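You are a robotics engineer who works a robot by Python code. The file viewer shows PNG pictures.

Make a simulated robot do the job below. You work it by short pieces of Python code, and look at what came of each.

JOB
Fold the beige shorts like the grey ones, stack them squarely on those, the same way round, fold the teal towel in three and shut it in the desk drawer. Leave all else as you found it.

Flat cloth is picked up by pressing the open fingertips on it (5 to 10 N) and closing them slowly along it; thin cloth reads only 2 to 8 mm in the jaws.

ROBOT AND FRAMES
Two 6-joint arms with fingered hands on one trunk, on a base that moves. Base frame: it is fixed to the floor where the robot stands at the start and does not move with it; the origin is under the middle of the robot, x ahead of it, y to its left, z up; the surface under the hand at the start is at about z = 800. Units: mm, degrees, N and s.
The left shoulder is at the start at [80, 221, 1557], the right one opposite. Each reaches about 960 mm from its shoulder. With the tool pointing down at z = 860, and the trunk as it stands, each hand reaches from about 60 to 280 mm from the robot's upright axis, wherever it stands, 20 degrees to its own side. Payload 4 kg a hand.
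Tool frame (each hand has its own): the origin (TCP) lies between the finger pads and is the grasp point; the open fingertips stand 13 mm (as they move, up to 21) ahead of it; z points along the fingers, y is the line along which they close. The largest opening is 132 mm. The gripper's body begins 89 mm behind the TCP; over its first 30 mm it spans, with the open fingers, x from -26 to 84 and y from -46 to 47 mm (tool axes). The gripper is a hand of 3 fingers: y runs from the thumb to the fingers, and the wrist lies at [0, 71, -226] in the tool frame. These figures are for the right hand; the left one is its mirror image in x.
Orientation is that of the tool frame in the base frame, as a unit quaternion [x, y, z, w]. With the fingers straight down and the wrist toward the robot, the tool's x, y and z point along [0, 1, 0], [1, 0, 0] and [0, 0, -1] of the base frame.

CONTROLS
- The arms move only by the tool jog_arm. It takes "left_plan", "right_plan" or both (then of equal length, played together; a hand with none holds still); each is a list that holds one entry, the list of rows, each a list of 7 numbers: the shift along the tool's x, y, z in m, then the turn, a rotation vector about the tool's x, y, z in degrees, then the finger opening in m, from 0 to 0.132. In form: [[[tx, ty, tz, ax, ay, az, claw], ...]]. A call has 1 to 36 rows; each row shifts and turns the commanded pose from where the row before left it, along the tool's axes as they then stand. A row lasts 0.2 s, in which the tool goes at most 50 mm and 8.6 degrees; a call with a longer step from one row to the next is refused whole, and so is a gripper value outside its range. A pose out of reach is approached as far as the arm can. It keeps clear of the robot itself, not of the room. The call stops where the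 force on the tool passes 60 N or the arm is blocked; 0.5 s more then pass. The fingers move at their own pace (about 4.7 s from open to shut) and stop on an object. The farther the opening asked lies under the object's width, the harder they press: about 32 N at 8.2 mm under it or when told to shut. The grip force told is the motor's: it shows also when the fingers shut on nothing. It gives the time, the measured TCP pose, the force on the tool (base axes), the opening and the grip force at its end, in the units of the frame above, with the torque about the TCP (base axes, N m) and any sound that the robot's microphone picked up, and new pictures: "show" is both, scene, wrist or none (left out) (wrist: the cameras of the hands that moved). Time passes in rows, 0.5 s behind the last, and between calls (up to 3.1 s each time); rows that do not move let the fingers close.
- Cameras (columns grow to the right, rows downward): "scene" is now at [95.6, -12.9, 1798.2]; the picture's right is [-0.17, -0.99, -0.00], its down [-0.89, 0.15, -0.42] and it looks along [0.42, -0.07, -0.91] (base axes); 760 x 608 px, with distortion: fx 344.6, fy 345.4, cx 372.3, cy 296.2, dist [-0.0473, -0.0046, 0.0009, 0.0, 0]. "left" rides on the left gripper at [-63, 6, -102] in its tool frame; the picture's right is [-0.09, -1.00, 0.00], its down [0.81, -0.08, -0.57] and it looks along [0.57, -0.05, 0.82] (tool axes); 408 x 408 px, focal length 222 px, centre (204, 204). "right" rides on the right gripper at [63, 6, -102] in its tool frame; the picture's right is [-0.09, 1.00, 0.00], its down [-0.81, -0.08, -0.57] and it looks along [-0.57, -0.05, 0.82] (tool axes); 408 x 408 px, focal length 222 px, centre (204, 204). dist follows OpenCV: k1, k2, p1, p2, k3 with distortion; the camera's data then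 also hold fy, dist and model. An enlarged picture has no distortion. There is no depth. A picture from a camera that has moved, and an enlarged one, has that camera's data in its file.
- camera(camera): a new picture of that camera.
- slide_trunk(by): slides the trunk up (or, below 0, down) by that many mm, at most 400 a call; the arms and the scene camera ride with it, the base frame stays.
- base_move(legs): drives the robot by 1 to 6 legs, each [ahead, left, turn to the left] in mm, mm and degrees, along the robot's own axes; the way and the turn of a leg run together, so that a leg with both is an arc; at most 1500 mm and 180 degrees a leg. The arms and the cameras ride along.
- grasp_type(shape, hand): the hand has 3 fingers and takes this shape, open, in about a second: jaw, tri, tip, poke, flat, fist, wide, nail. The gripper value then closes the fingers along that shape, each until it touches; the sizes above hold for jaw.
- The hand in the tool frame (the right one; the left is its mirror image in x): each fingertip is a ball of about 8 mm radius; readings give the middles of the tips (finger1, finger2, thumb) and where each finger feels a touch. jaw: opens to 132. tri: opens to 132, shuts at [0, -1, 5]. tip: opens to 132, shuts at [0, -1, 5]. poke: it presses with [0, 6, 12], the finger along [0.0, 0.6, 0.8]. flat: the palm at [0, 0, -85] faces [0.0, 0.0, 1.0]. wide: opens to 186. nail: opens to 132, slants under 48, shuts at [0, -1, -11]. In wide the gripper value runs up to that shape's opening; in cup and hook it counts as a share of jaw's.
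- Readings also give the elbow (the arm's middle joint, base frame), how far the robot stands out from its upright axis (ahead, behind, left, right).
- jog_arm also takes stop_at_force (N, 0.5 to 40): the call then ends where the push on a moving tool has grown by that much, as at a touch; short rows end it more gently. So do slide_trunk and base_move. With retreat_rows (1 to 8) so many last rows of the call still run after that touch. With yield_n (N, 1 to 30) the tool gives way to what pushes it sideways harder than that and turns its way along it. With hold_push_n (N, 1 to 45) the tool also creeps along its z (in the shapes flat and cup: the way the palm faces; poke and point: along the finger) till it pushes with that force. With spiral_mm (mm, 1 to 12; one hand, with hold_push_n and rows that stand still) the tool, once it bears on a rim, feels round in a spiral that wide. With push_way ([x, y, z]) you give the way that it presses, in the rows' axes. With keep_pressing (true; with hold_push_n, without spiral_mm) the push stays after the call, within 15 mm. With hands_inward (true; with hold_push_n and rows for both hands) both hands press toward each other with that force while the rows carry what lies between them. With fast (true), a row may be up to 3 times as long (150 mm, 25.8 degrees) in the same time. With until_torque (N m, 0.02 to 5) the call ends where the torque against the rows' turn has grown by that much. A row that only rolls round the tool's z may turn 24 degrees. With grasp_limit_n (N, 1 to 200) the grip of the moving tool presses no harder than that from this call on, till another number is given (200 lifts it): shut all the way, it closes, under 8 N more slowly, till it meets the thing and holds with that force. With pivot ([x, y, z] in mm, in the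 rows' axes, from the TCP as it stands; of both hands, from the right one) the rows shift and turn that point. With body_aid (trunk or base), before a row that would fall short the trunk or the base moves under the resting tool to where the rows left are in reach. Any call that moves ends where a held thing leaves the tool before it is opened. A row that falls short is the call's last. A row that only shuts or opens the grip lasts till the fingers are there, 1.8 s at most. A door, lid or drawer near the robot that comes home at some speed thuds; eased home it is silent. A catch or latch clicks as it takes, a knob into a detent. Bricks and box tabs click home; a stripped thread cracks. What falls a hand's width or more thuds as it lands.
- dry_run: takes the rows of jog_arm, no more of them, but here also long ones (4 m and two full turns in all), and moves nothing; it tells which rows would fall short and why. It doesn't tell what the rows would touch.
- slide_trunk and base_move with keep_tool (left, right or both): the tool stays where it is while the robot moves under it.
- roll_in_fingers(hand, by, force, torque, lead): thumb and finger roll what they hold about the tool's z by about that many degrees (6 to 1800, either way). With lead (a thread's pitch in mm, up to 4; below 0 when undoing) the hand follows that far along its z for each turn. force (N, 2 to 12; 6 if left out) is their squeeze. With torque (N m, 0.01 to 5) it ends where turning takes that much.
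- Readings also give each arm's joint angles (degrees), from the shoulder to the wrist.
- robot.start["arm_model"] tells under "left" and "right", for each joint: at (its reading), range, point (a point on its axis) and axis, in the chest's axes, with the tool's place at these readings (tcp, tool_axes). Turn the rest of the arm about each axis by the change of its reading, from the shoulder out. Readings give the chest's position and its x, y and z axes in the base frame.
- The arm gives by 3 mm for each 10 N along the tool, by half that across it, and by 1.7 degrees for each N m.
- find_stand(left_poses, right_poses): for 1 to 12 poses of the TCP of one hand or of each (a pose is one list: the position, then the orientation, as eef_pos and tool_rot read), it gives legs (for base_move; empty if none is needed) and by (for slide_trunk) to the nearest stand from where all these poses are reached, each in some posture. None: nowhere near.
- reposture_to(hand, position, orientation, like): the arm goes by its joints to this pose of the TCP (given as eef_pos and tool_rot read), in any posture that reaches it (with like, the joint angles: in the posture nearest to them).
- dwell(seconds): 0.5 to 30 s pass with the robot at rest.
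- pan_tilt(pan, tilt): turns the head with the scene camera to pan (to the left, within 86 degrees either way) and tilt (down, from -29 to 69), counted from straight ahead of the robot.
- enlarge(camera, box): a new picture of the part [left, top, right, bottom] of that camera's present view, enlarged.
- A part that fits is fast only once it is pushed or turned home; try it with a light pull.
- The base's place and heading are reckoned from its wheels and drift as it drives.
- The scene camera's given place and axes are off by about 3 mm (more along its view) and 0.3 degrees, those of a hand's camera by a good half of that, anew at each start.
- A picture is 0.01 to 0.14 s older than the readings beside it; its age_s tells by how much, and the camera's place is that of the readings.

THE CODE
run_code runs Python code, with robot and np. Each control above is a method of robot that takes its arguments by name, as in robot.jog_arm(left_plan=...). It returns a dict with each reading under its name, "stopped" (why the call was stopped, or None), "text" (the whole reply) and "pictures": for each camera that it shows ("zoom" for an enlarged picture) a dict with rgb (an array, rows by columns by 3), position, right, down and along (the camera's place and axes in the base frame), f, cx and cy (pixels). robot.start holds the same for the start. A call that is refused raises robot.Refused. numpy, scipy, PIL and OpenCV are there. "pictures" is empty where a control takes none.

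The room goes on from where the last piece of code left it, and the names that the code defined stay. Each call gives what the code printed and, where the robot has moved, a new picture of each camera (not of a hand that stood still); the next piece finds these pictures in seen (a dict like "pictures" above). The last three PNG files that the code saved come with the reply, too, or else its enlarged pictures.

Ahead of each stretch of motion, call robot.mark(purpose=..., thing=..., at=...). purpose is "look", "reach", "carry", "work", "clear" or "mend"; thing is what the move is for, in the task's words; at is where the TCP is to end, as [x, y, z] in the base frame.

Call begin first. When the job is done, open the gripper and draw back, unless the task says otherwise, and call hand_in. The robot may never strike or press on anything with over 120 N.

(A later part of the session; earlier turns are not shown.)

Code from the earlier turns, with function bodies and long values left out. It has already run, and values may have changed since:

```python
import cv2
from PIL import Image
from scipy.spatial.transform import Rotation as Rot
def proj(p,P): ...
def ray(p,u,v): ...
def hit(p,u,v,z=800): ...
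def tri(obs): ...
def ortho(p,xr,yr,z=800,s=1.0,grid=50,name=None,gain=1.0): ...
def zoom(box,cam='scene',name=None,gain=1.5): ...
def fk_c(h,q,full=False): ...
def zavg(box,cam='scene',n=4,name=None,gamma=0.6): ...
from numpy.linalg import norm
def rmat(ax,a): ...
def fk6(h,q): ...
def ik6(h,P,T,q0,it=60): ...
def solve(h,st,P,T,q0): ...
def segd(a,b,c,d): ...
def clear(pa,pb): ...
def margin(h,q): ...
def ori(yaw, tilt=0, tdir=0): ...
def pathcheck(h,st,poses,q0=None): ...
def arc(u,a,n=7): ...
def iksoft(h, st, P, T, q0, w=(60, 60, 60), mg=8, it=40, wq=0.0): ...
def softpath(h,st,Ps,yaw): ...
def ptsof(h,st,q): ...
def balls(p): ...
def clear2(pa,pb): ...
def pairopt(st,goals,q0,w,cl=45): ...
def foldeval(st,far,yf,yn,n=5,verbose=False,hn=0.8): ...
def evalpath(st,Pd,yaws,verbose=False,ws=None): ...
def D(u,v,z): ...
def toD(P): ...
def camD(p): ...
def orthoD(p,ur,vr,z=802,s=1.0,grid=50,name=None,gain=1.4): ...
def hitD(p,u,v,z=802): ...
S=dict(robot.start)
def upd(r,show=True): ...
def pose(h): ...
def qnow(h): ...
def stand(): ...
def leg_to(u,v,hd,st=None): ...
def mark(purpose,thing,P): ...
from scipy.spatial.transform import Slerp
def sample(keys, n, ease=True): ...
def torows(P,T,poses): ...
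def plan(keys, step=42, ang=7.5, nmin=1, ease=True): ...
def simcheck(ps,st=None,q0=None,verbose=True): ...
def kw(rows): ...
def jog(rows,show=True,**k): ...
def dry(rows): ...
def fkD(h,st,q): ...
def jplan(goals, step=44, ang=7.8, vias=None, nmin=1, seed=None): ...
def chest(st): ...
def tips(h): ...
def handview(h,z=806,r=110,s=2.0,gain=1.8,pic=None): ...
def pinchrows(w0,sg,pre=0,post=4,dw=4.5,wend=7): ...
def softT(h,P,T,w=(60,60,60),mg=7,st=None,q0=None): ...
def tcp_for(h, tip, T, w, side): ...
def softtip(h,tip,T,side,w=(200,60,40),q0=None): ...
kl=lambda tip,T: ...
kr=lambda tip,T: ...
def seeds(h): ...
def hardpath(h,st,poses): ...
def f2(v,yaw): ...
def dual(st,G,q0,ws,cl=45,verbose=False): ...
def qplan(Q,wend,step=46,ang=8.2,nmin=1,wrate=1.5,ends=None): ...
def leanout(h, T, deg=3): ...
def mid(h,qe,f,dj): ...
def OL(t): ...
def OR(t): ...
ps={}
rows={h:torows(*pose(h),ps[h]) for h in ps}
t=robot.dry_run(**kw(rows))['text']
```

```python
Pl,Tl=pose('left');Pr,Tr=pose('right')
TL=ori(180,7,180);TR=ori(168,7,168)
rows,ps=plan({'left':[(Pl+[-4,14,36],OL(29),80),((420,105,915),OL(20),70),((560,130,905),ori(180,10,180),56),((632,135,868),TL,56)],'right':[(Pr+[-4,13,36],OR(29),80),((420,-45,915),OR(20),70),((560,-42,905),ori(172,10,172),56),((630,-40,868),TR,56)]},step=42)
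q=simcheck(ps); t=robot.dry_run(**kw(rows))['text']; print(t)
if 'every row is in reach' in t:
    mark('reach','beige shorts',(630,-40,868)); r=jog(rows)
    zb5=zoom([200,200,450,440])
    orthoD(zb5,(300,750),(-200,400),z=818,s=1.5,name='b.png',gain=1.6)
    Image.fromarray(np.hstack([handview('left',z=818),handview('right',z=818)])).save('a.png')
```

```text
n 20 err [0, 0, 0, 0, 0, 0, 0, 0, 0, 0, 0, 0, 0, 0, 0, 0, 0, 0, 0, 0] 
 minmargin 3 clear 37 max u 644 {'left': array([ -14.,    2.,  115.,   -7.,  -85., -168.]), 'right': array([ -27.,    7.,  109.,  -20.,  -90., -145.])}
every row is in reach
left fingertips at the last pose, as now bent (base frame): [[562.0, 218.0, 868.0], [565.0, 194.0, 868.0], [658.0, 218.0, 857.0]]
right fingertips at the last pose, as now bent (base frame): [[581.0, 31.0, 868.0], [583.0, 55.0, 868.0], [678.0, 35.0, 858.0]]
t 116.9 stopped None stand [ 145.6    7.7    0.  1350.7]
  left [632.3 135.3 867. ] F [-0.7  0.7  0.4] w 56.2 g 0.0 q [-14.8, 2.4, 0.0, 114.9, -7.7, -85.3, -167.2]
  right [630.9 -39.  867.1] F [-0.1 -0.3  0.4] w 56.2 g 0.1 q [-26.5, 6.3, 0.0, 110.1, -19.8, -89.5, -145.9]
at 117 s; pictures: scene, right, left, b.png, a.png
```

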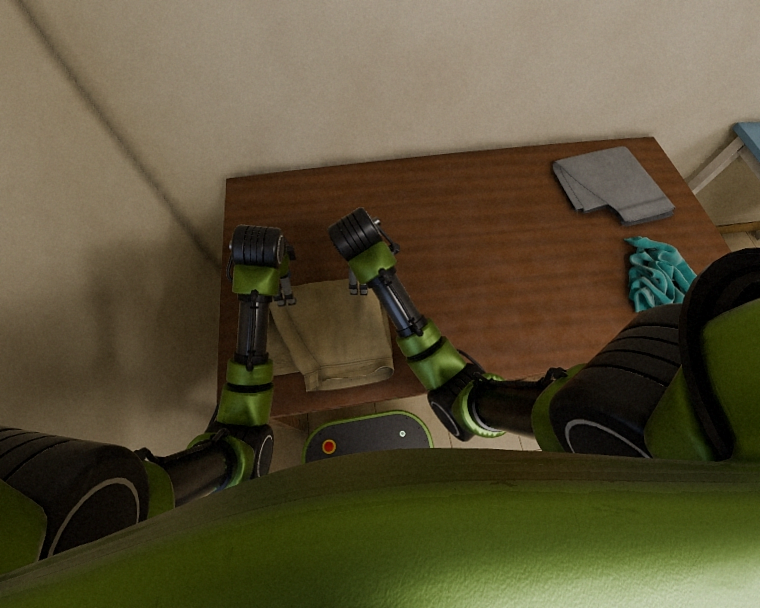

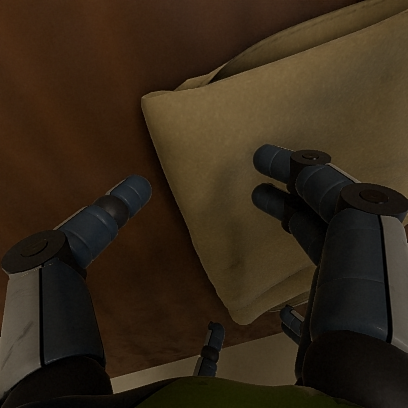

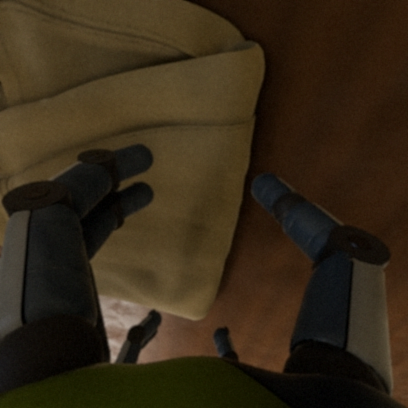

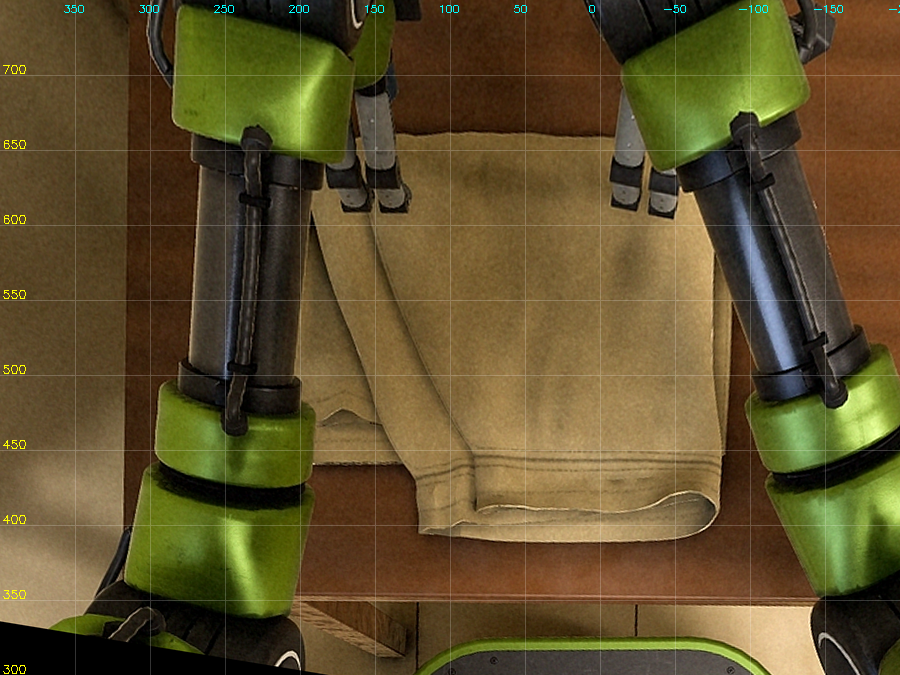

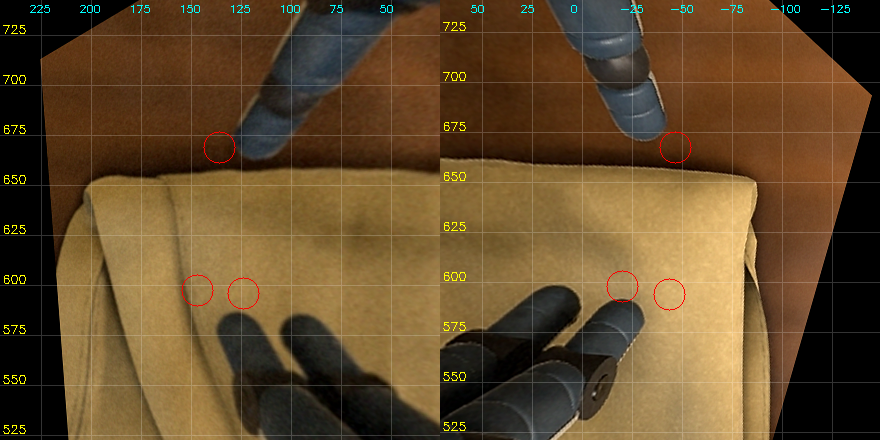

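```python
def pinchpath(h,dP,w0,zt,nstill=7,wend=16,inner=1,post=4):
    P,T=pose(h); d=np.array([dP[0],dP[1],zt-P[2]]); nd=max(3,int(np.ceil(norm(d)/12)))
    fs=np.sin(np.pi/2*np.arange(1,nd+1)/nd); L=[(P+d*f,T,w0) for f in fs]+[(P+d,T,w0)]*nstill
    yh=T[:,1]*[1,1,0]; yh/=norm(yh); w=w0
    while w>0:
        w=w-4.5 if w-4.5>wend else 0
        L.append((P+d+inner*yh*(w0-max(w,wend))/2,T,w))
    return torows(P,T,L+[L[-1]]*post)
rows={'left':pinchpath('left',(-2,0),56,823),'right':pinchpath('right',(0,0),56,823)}
mark('reach','beige shorts',(610,-36,818)); r=jog(rows,hold_push_n=8)
print(S['left_fingertips'],S['right_fingertips'])
def two(box=[100,80,320,300]):
    Image.fromarray(np.hstack([cv2.resize(np.clip(255*(zavg(box,cam=h,n=2)['rgb']/150.)**0.65,0,255).astype(np.uint8),(612,612)) for h in ('left','right')])).save('d.png')
two()
orthoD(zoom([200,200,450,440]),(300,750),(-200,400),z=818,s=1.5,name='b.png',gain=1.6)
```

```text
t 122.1 stopped None stand [ 145.6    7.7    0.  1350.7]
  left [610.4 135.3 820.1] F [-0.5 -0.5  8.9] w 22.3 g 31.9 q [-15.6, -2.8, 0.0, 112.3, -8.3, -77.9, -165.3]
  right [611.2 -34.4 818.5] F [ 1.6 -0.1  8. ] w 19.6 g 31.7 q [-28.3, 2.1, 0.0, 106.7, -20.7, -82.8, -141.6]
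[[-12.8, 14.2, 2.4], [11.9, 13.3, 2.5], [0.2, -11.2, -1.0]] [[11.8, 11.5, 3.0], [-11.9, 11.6, 2.4], [-0.3, -10.1, -0.3]]
at 122 s; pictures: scene, right, left, d.png, b.png
```

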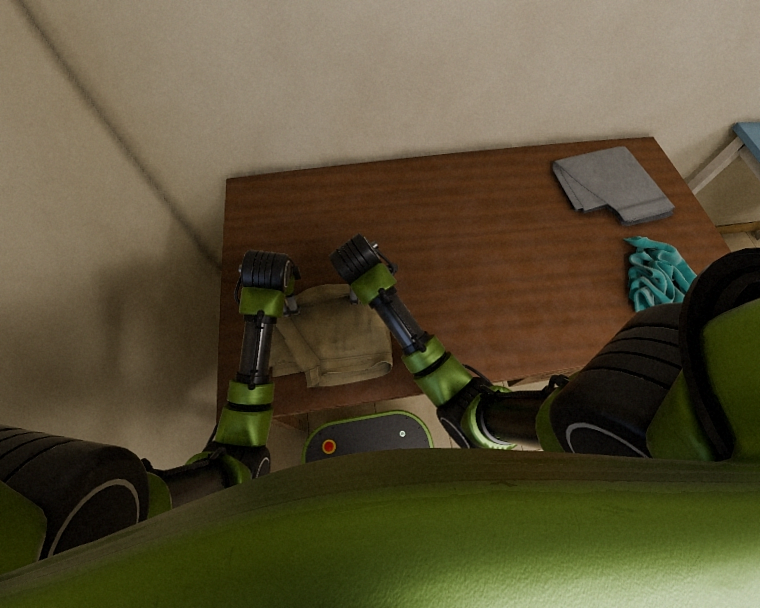

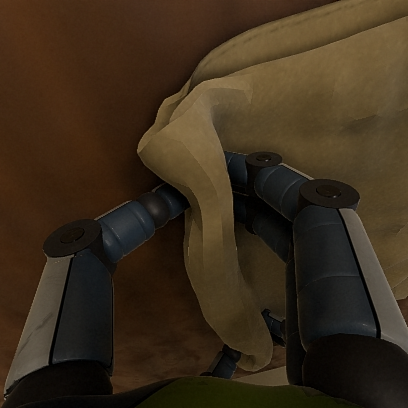

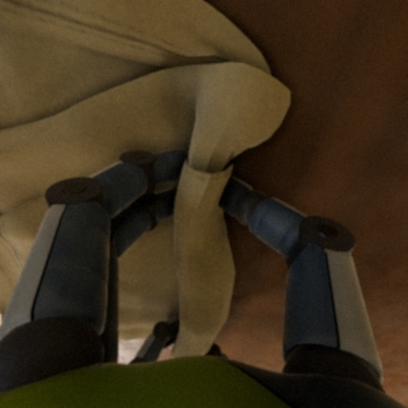

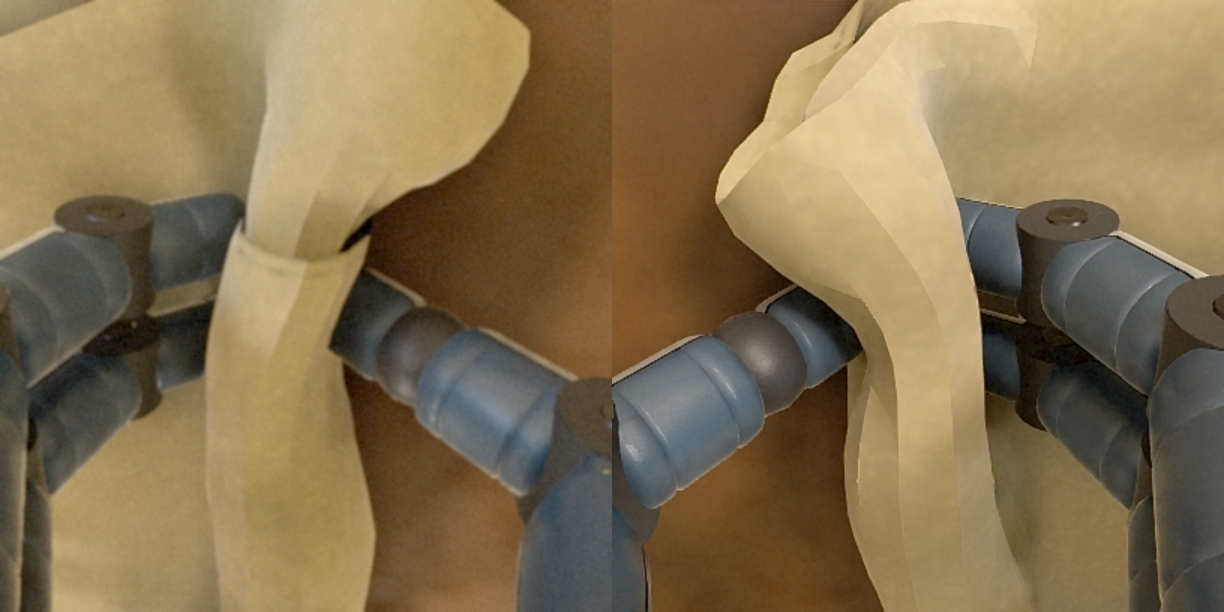

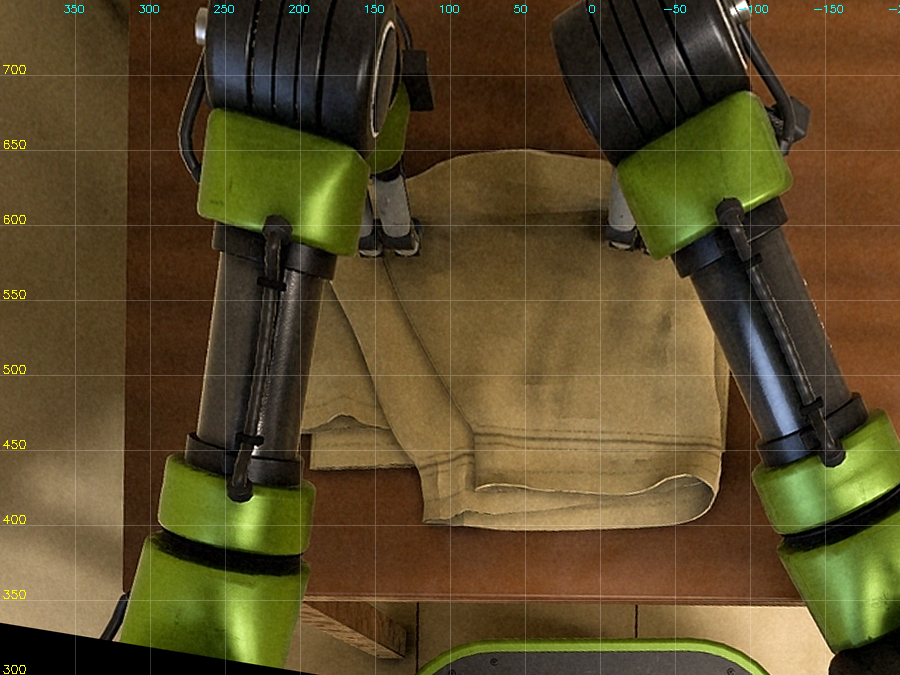

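```python
Pl,Tl=pose('left');Pr,Tr=pose('right')
TL2=ori(180,0,180);TR2=ori(168,0,168)
dl=Pl-Pr; dl[2]=0; dl[1]-=1
K=[(613,-38,895),(635,-65,995),(685,-120,1068),(728,-172,1095)]
rows,ps=plan({'left':[(np.array(k)+dl,TL2 if i else Tl,0) for i,k in enumerate(K)],'right':[(k,TR2 if i else Tr,0) for i,k in enumerate(K)]},step=28)
q=simcheck(ps); t=robot.dry_run(**kw(rows))['text']; print(t)
st3=(135,-850,9,1350.7); ah=np.array([np.cos(np.radians(9)),np.sin(np.radians(9)),0]); bh=np.array([-ah[1],ah[0],0]); O=np.array([743,-976,0.])
for zc in (1350,1310):
  for a_,z_,tl in ((0,1050,0),(110,950,0),(205,868,0),(235,868,0),(235,868,10)):
    print(zc,a_,z_,tl,[ (np.round(o[0]).tolist(),round(o[1])) for o in (solve('left',st3[:3]+(zc,),O+a_*ah+208*bh+[0,0,z_],ori(189,tl,9),q['left']),solve('right',st3[:3]+(zc,),O+a_*ah+39*bh+[0,0,z_],ori(177,tl,9),q['right']))])
```

```text
n 21 err [0, 0, 0, 0, 0, 0, 0, 0, 0, 0, 0, 0, 0, 0, 0, 0, 0, 0, 0, 0, 0] 
 minmargin 3 clear 44 max u 728 {'left': array([ -28.,   36.,  107.,  -18., -106., -163.]), 'right': array([  -8.,   31.,  117.,  -14., -110., -169.])}
every row is in reach
left fingertips at the last pose, as now bent (base frame): [[705.0, 96.0, 1090.0], [709.0, 72.0, 1090.0], [731.0, 87.0, 1094.0]]
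right fingertips at the last pose, as now bent (base frame): [[729.0, -91.0, 1090.0], [731.0, -67.0, 1090.0], [752.0, -81.0, 1094.0]]
1350 0 1050 0 [([-28.0, 32.0, 106.0, -18.0, -101.0, -161.0], 0), ([-8.0, 26.0, 117.0, -13.0, -104.0, -168.0], 0)]
1350 110 950 0 [([-23.0, 37.0, 76.0, -15.0, -76.0, -159.0], 0), ([-6.0, 31.0, 87.0, -12.0, -80.0, -164.0], 0)]
1350 205 868 0 [([-20.0, 62.0, 16.0, -19.0, -41.0, -150.0], 0), ([-5.0, 46.0, 47.0, -14.0, -55.0, -159.0], 0)]
1350 235 868 0 [([-19.0, 66.0, 9.0, -18.0, -37.0, -151.0], 36), ([-5.0, 57.0, 26.0, -16.0, -45.0, -156.0], 0)]
1350 235 868 10 [([-20.0, 58.0, 20.0, -28.0, -34.0, -143.0], 0), ([-5.0, 44.0, 48.0, -17.0, -44.0, -155.0], 0)]
1310 0 1050 0 [([-28.0, 36.0, 107.0, -18.0, -106.0, -163.0], 0), ([-8.0, 31.0, 118.0, -13.0, -110.0, -169.0], 0)]
1310 110 950 0 [([-23.0, 40.0, 79.0, -15.0, -82.0, -160.0], 0), ([-6.0, 34.0, 90.0, -12.0, -85.0, -165.0], 0)]
1310 205 868 0 [([-20.0, 56.0, 34.0, -16.0, -53.0, -155.0], 0), ([-5.0, 46.0, 54.0, -13.0, -61.0, -160.0], 0)]
1310 235 868 0 [([-19.0, 74.0, 2.0, -19.0, -35.0, -150.0], 17), ([-5.0, 54.0, 38.0, -14.0, -54.0, -159.0], 0)]
1310 235 868 10 [([-20.0, 54.0, 36.0, -22.0, -44.0, -151.0], 0), ([-5.0, 44.0, 55.0, -15.0, -51.0, -157.0], 0)]
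at 122 s; pictures: scene
```

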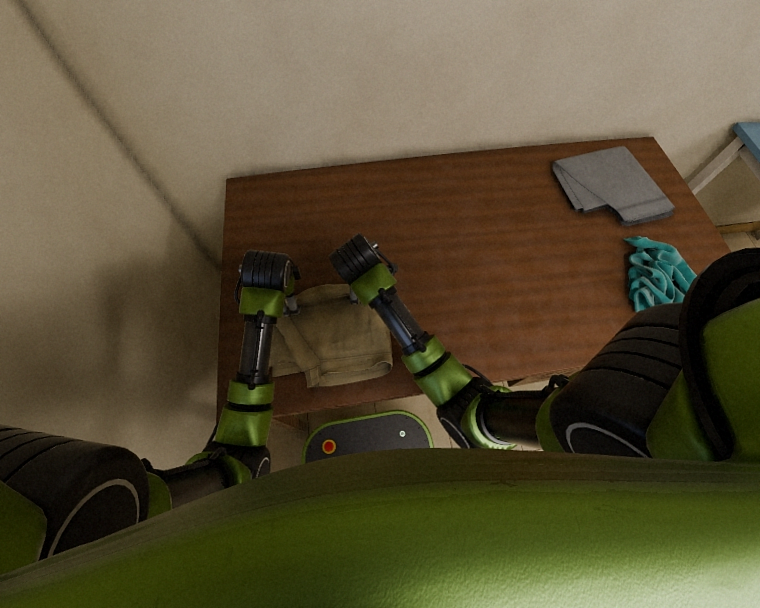

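```python
zg2=zavg([545,130,685,240],n=2); zt2=zavg([600,220,726,321],n=3,name='c.png',gamma=0.7)
orthoD(zg2,(680,1100),(-1140,-620),z=832,s=1.8,name='b.png',gain=1.6)
mark('carry','beige shorts',(728,-172,1095)); r=jog(rows)
zavg([300,180,480,340],n=2,name='a.png',gamma=0.7)
```

```text
t 127.8 stopped None stand [ 145.6    7.7    0.  1350.7]
  left [ 725.4   -3.  1092.6] F [ 0.1  0.7 -1.1] w 19.1 g 32.2 q [-29.0, 35.5, 0.0, 108.0, -19.0, -105.8, -162.5]
  right [ 726.7 -170.3 1092.9] F [-0.7 -0.3 -0.8] w 18.0 g 32.1 q [-7.6, 30.3, 0.0, 118.9, -13.8, -110.4, -169.6]
at 128 s; pictures: scene, right, left, c.png, b.png, a.png
```

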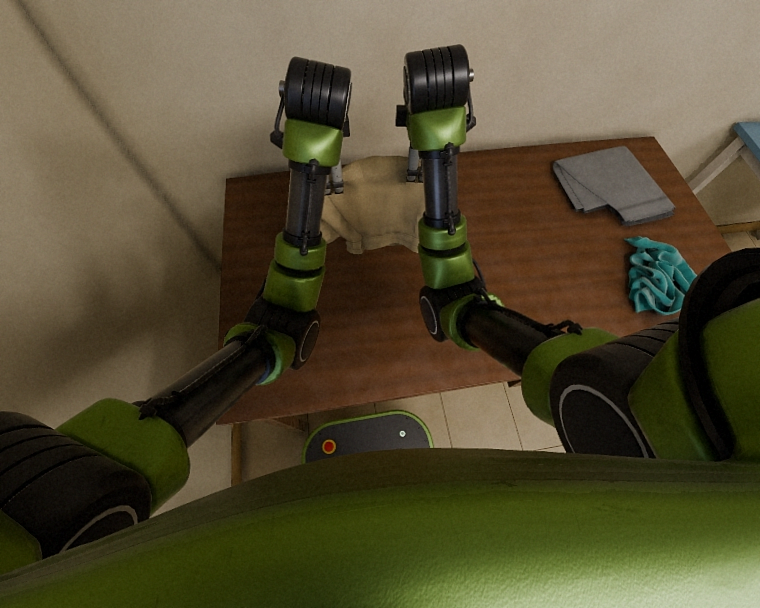

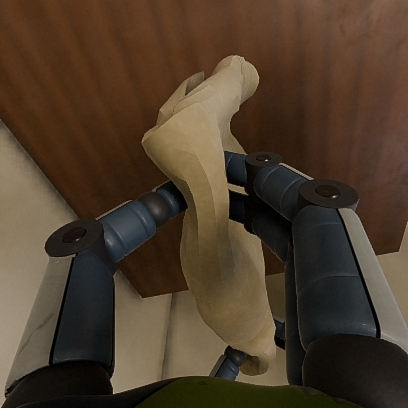

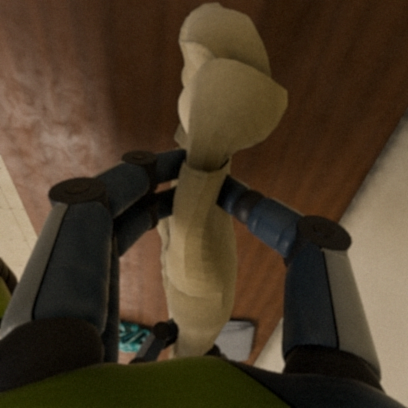

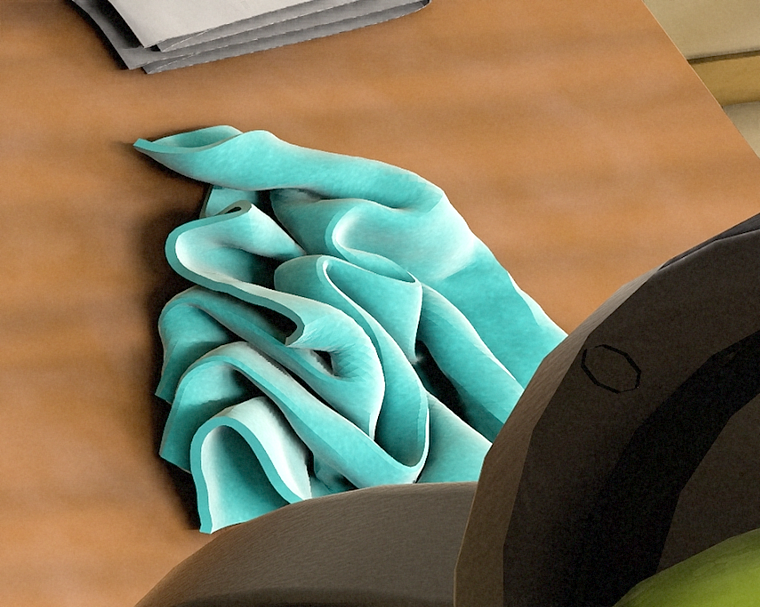

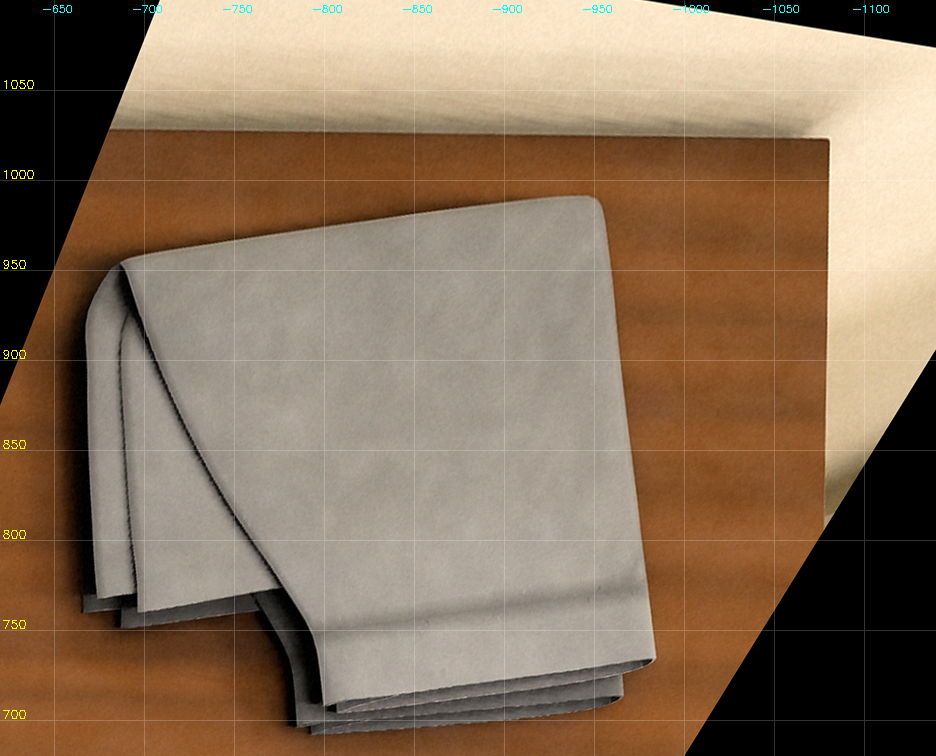

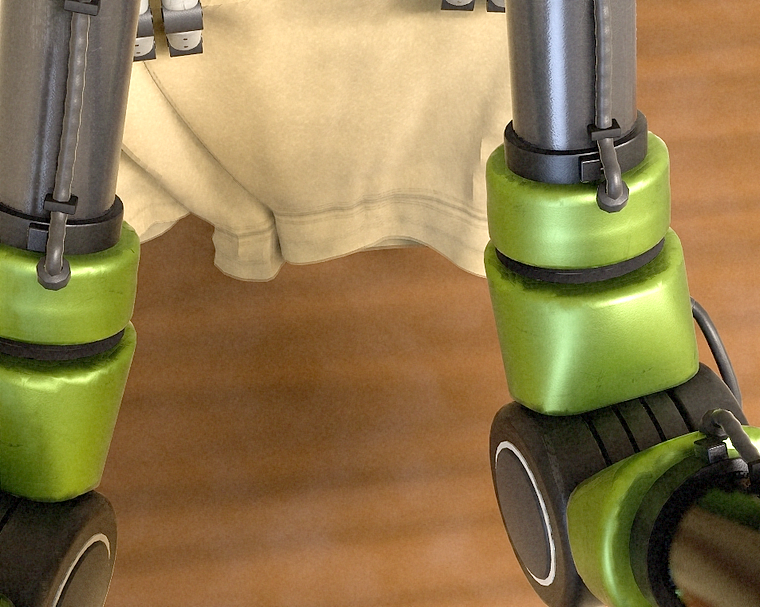

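```python
print([hitD(zt2,*p,830) for p in ((135,145),(240,130),(440,190))])
mark('carry','beige shorts',(732,-940,1093))
r=upd(robot.base_move(legs=[leg_to(130,-855,9)]))
P5={h:robot.camera(camera=h)['pictures'][h] for h in ('scene','left','right')}
zg3=zavg([270,100,520,300],n=2,name='a.png',gamma=0.7)
Image.fromarray(np.hstack([orthoD(P5[h],(600,1100),(-1150,-600),z=832,s=1.0,gain=2.0) for h in ('left','right')])).save('c.png')
orthoD(P5['scene'],(330,1100),(-1200,-500),z=832,s=1.2,name='b.png',gain=1.6)
```

```text
[array([ 652.5, -767.2,  830. ]), array([ 652.5, -825. ,  830. ]), array([ 602.1, -906.4,  830. ])]
t 132.9 stopped None stand [ 135.5 -847.6    8.5 1350.7]
  left [ 707.3 -777.1 1092.6] F [-0.5 -0.8 -0.8] w 19.1 g 31.7 q [-29.0, 35.5, 0.0, 108.0, -18.9, -105.8, -162.6]
  right [ 731.7 -942.6 1093.5] F [-0.4 -1.1 -0.9] w 17.7 g 31.9 q [-7.6, 30.3, 0.0, 118.9, -13.8, -110.4, -169.5]
at 133 s; pictures: scene, right, left, a.png, c.png, b.png
```

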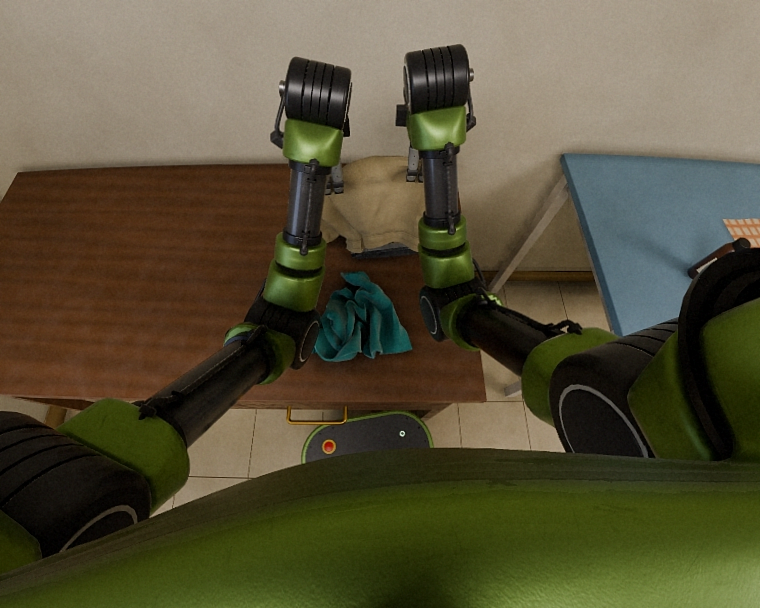

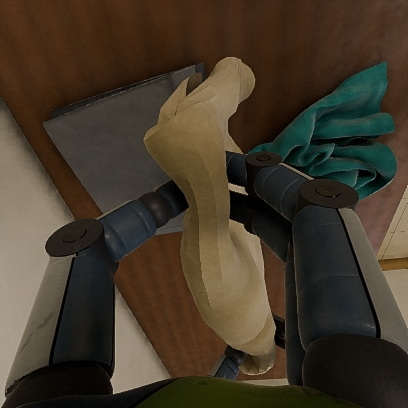

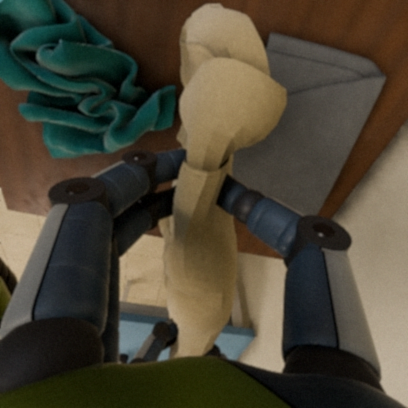

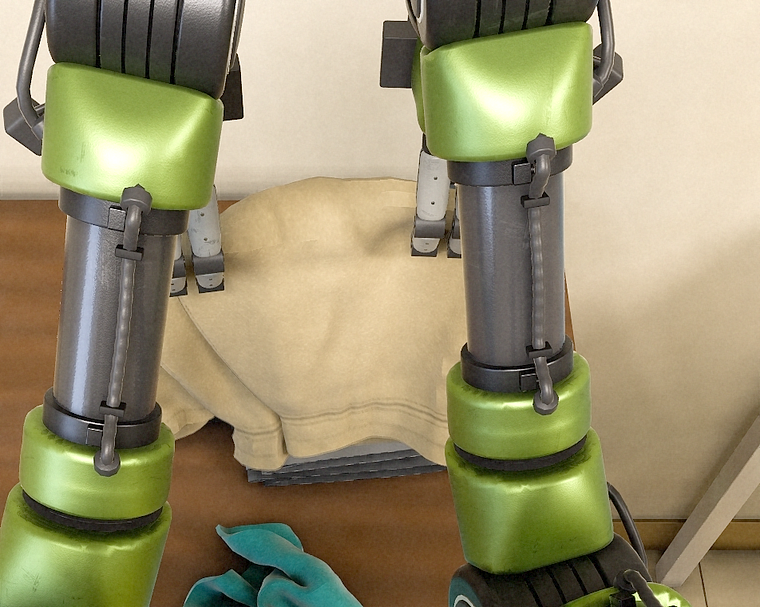

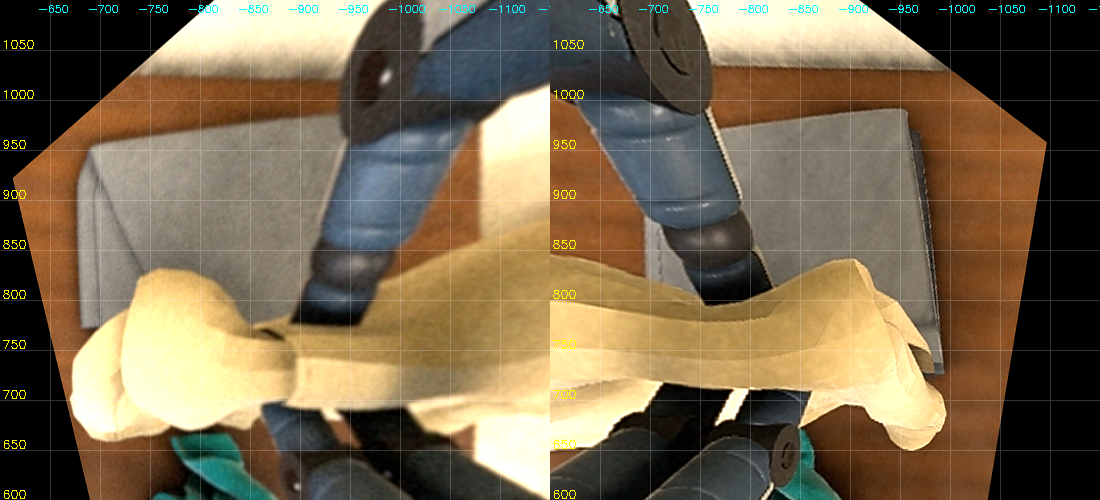

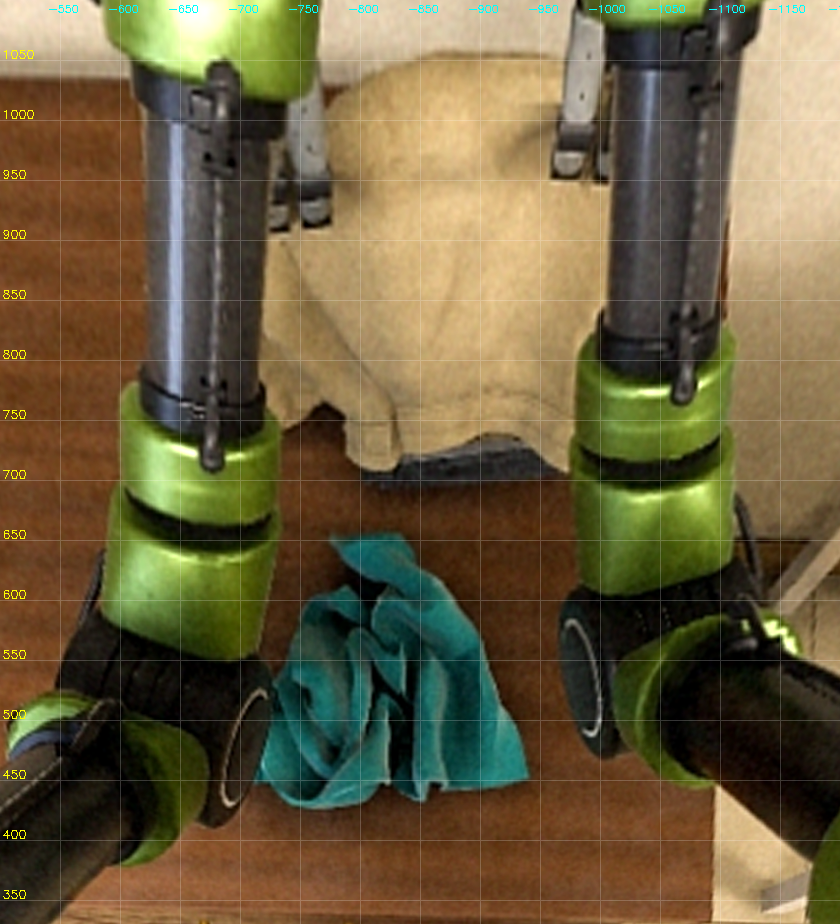

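```python
an=7.2; ah=np.array([np.cos(np.radians(an)),np.sin(np.radians(an)),0]); bh=np.array([-ah[1],ah[0],0]); O=np.array([733,-986,0.])
PB=lambda a_,b_,z_: O+a_*ah+b_*bh+[0,0,z_]
for h in ('left','right'): print((pose(h)[0]-O)@ah,(pose(h)[0]-O)@bh)
mark('carry','beige shorts',PB(221,42,865))
r=upd(robot.slide_trunk(by=-25))
K=[(62,1029,0),(122,979,2),(182,916,5),(221,865,8)]
rows,ps=plan({'left':[(PB(a_,210,z_),ori(180+an,t_,an),0) for a_,z_,t_ in K],'right':[(PB(a_,42,z_),ori(168+an,t_,an),0) for a_,z_,t_ in K]},step=24)
q=simcheck(ps); t=robot.dry_run(**kw(rows))['text']; print(t)
if 'every row is in reach' in t:
    r=jog(rows)
    zg3=zavg([270,120,520,320],n=2,name='a.png',gamma=0.7)
    P6={h:robot.camera(camera=h)['pictures'][h] for h in ('scene','left','right')}
    orthoD(zg3,(620,1080),(-1100,-600),z=850,s=1.8,name='b.png',gain=1.6)
```

```text
0.7274149772884074 210.4368976269735
4.149098739852938 43.242453699464185
t 134.4 stopped None stand [ 135.5 -847.8    8.5 1325.9]
  left [ 708.  -778.6 1067.5] F [-0.3 -0.1 -0.4] w 19.1 g 31.8 q [-29.0, 35.5, 0.0, 108.0, -19.0, -105.8, -162.6]
  right [ 732.5 -944.  1068.1] F [-0.1 -0.4 -1. ] w 17.7 g 32.0 q [-7.5, 30.3, 0.0, 118.9, -13.8, -110.4, -169.6]
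n 20 err [0, 0, 0, 0, 0, 0, 0, 0, 0, 0, 0, 0, 0, 0, 0, 0, 0, 0, 0, 0] 
 minmargin 3 clear 42 max u 947 {'left': array([ -21.,   51.,   39.,  -20.,  -45., -152.]), 'right': array([  -5.,   40.,   59.,  -15.,  -54., -157.])}
every row is in reach
left fingertips at the last pose, as now bent (base frame): [[996.0, -622.0, 860.0], [1002.0, -645.0, 859.0], [1020.0, -628.0, 867.0]]
right fingertips at the last pose, as now bent (base frame): [[1041.0, -805.0, 860.0], [1040.0, -781.0, 861.0], [1062.0, -793.0, 867.0]]
t 139.0 stopped None stand [ 135.5 -847.7    8.5 1326. ]
  left [ 926.3 -749.7  865.2] F [-1.  -0.6  1.3] w 19.1 g 31.6 q [-20.9, 50.8, 0.0, 39.4, -20.3, -45.6, -151.9]
  right [ 946.2 -916.7  865.3] F [-0.3 -0.3  0.1] w 17.6 g 32.5 q [-5.0, 39.9, 0.0, 59.7, -15.5, -53.7, -157.3]
at 139 s; pictures: scene, right, left, a.png, b.png
```

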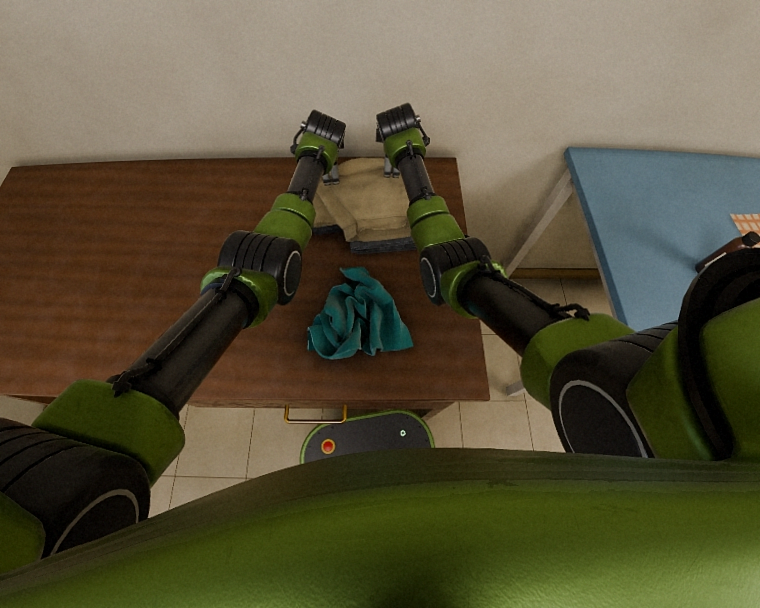

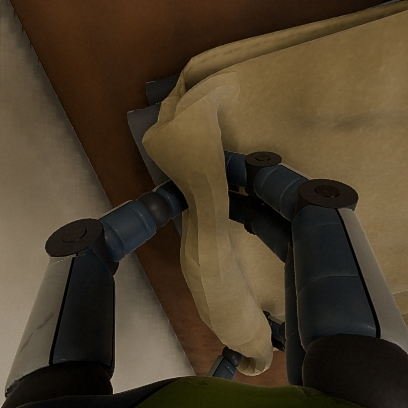

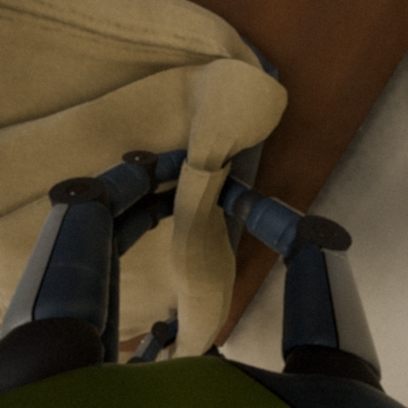

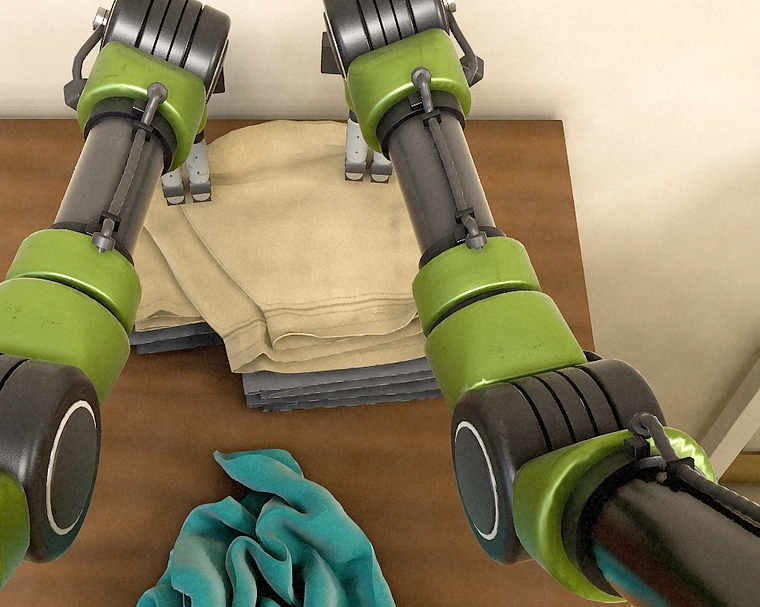

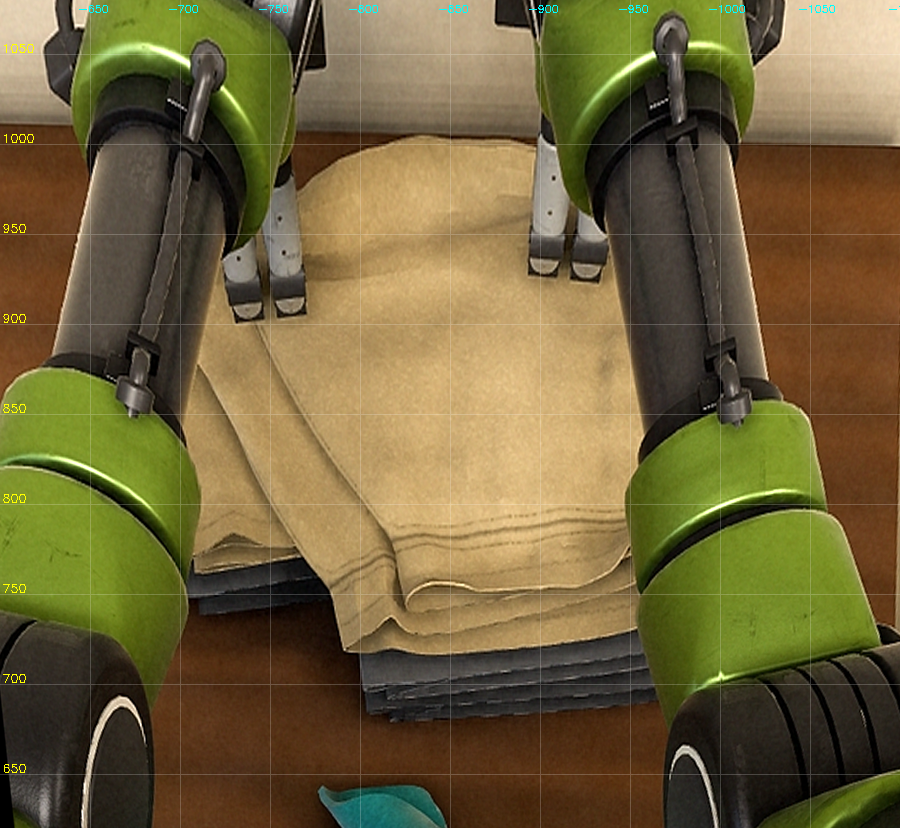

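```python
K={}
for h,yw in (('left',180),('right',168)):
    P,T=pose(h); d=-T[:,1]*[1,1,0]; d/=norm(d)
    K[h]=[(P+d*8+[0,0,1],T,38),(P+d*17+[0,0,3],ori(yw+an,10,an),62),(P+d*22+[0,0,12],ori(yw+an,11,an),76),(P+d*18+[0,0,62],ori(yw+an,11,an),76)]
rows,ps=plan(K,step=14,ease=False,nmin=16)
q=simcheck(ps); t=robot.dry_run(**kw(rows))['text']; print(t)
if 'every row is in reach' in t:
    mark('clear','beige shorts',K['right'][-1][0]); r=jog(rows)
    zg3=zavg([270,120,520,320],n=2,name='a.png',gamma=0.7)
    P6={h:robot.camera(camera=h)['pictures'][h] for h in ('scene','left','right')}
    Image.fromarray(np.hstack([orthoD(P6[h],(680,1080),(-1060,-620),z=850,s=1.4,gain=2.0) for h in ('left','right')])).save('c.png')
```

```text
n 20 err [0, 0, 0, 0, 0, 0, 0, 0, 0, 0, 0, 0, 0, 0, 0, 0, 0, 0, 0, 0] 
 minmargin 13 clear 44 max u 968 {'left': array([ -21.,   53.,   45.,  -19.,  -50., -155.]), 'right': array([  -5.,   43.,   64.,  -15.,  -58., -159.])}
every row is in reach
left fingertips at the last pose, as now bent (base frame): [[1013.0, -617.0, 922.0], [1019.0, -641.0, 922.0], [1039.0, -623.0, 929.0]]
right fingertips at the last pose, as now bent (base frame): [[1059.0, -805.0, 921.0], [1058.0, -781.0, 923.0], [1079.0, -792.0, 929.0]]
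t 143.5 stopped None stand [ 135.5 -847.7    8.5 1326. ]
  left [ 943.8 -747.8  927. ] F [-0.4 -0.2  0.4] w 75.9 g 0.0 q [-21.0, 52.4, 0.0, 45.8, -20.6, -50.7, -153.8]
  right [ 963.8 -918.3  926.4] F [ 0.4 -0.6 -0.7] w 76.0 g 0.0 q [-4.4, 42.1, 0.0, 64.9, -14.0, -57.7, -159.3]
at 144 s; pictures: scene, right, left, a.png, c.png
```

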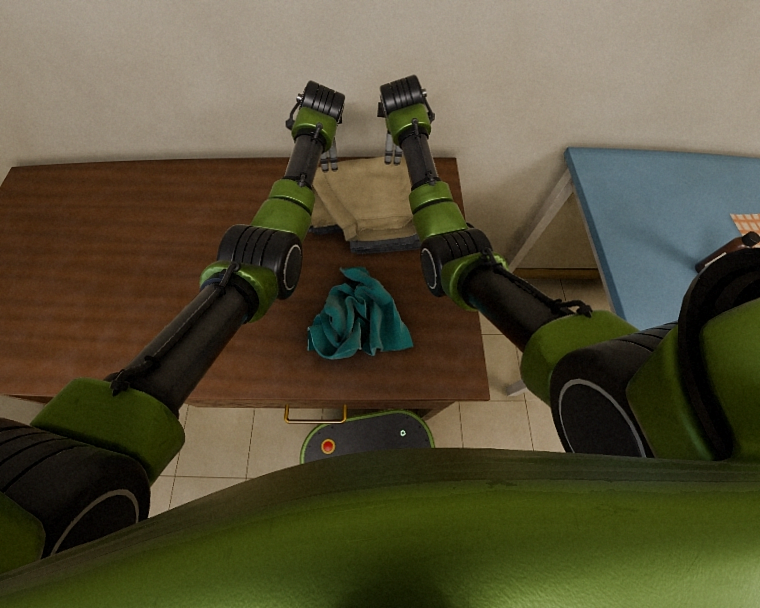

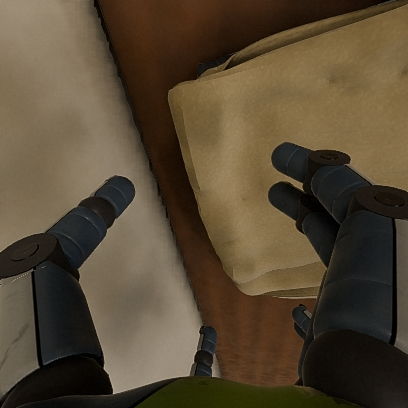

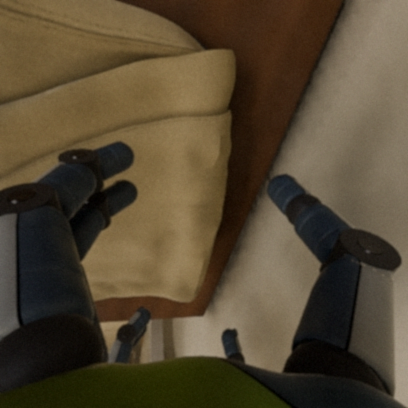

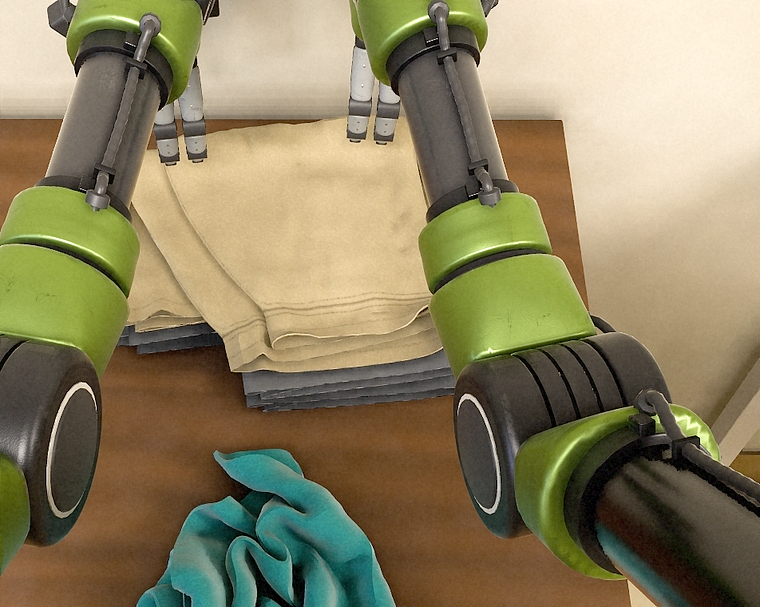

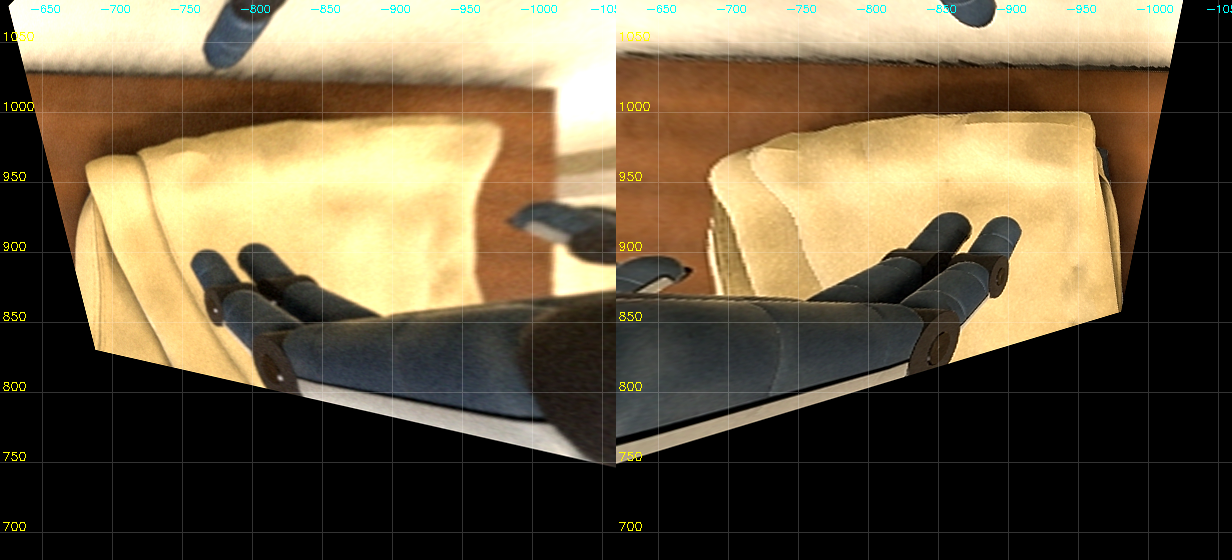

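```python
zt3=zavg([295,260,425,368],n=4,name='a.png',gamma=0.6)
zd=zavg([180,370,480,470],n=3,name='b.png',gamma=0.6)
orthoD(zt3,(400,700),(-980,-670),z=820,s=2.8,grid=25,name='c.png',gain=2.0)
```

```text
at 144 s; pictures: a.png, b.png, c.png
```

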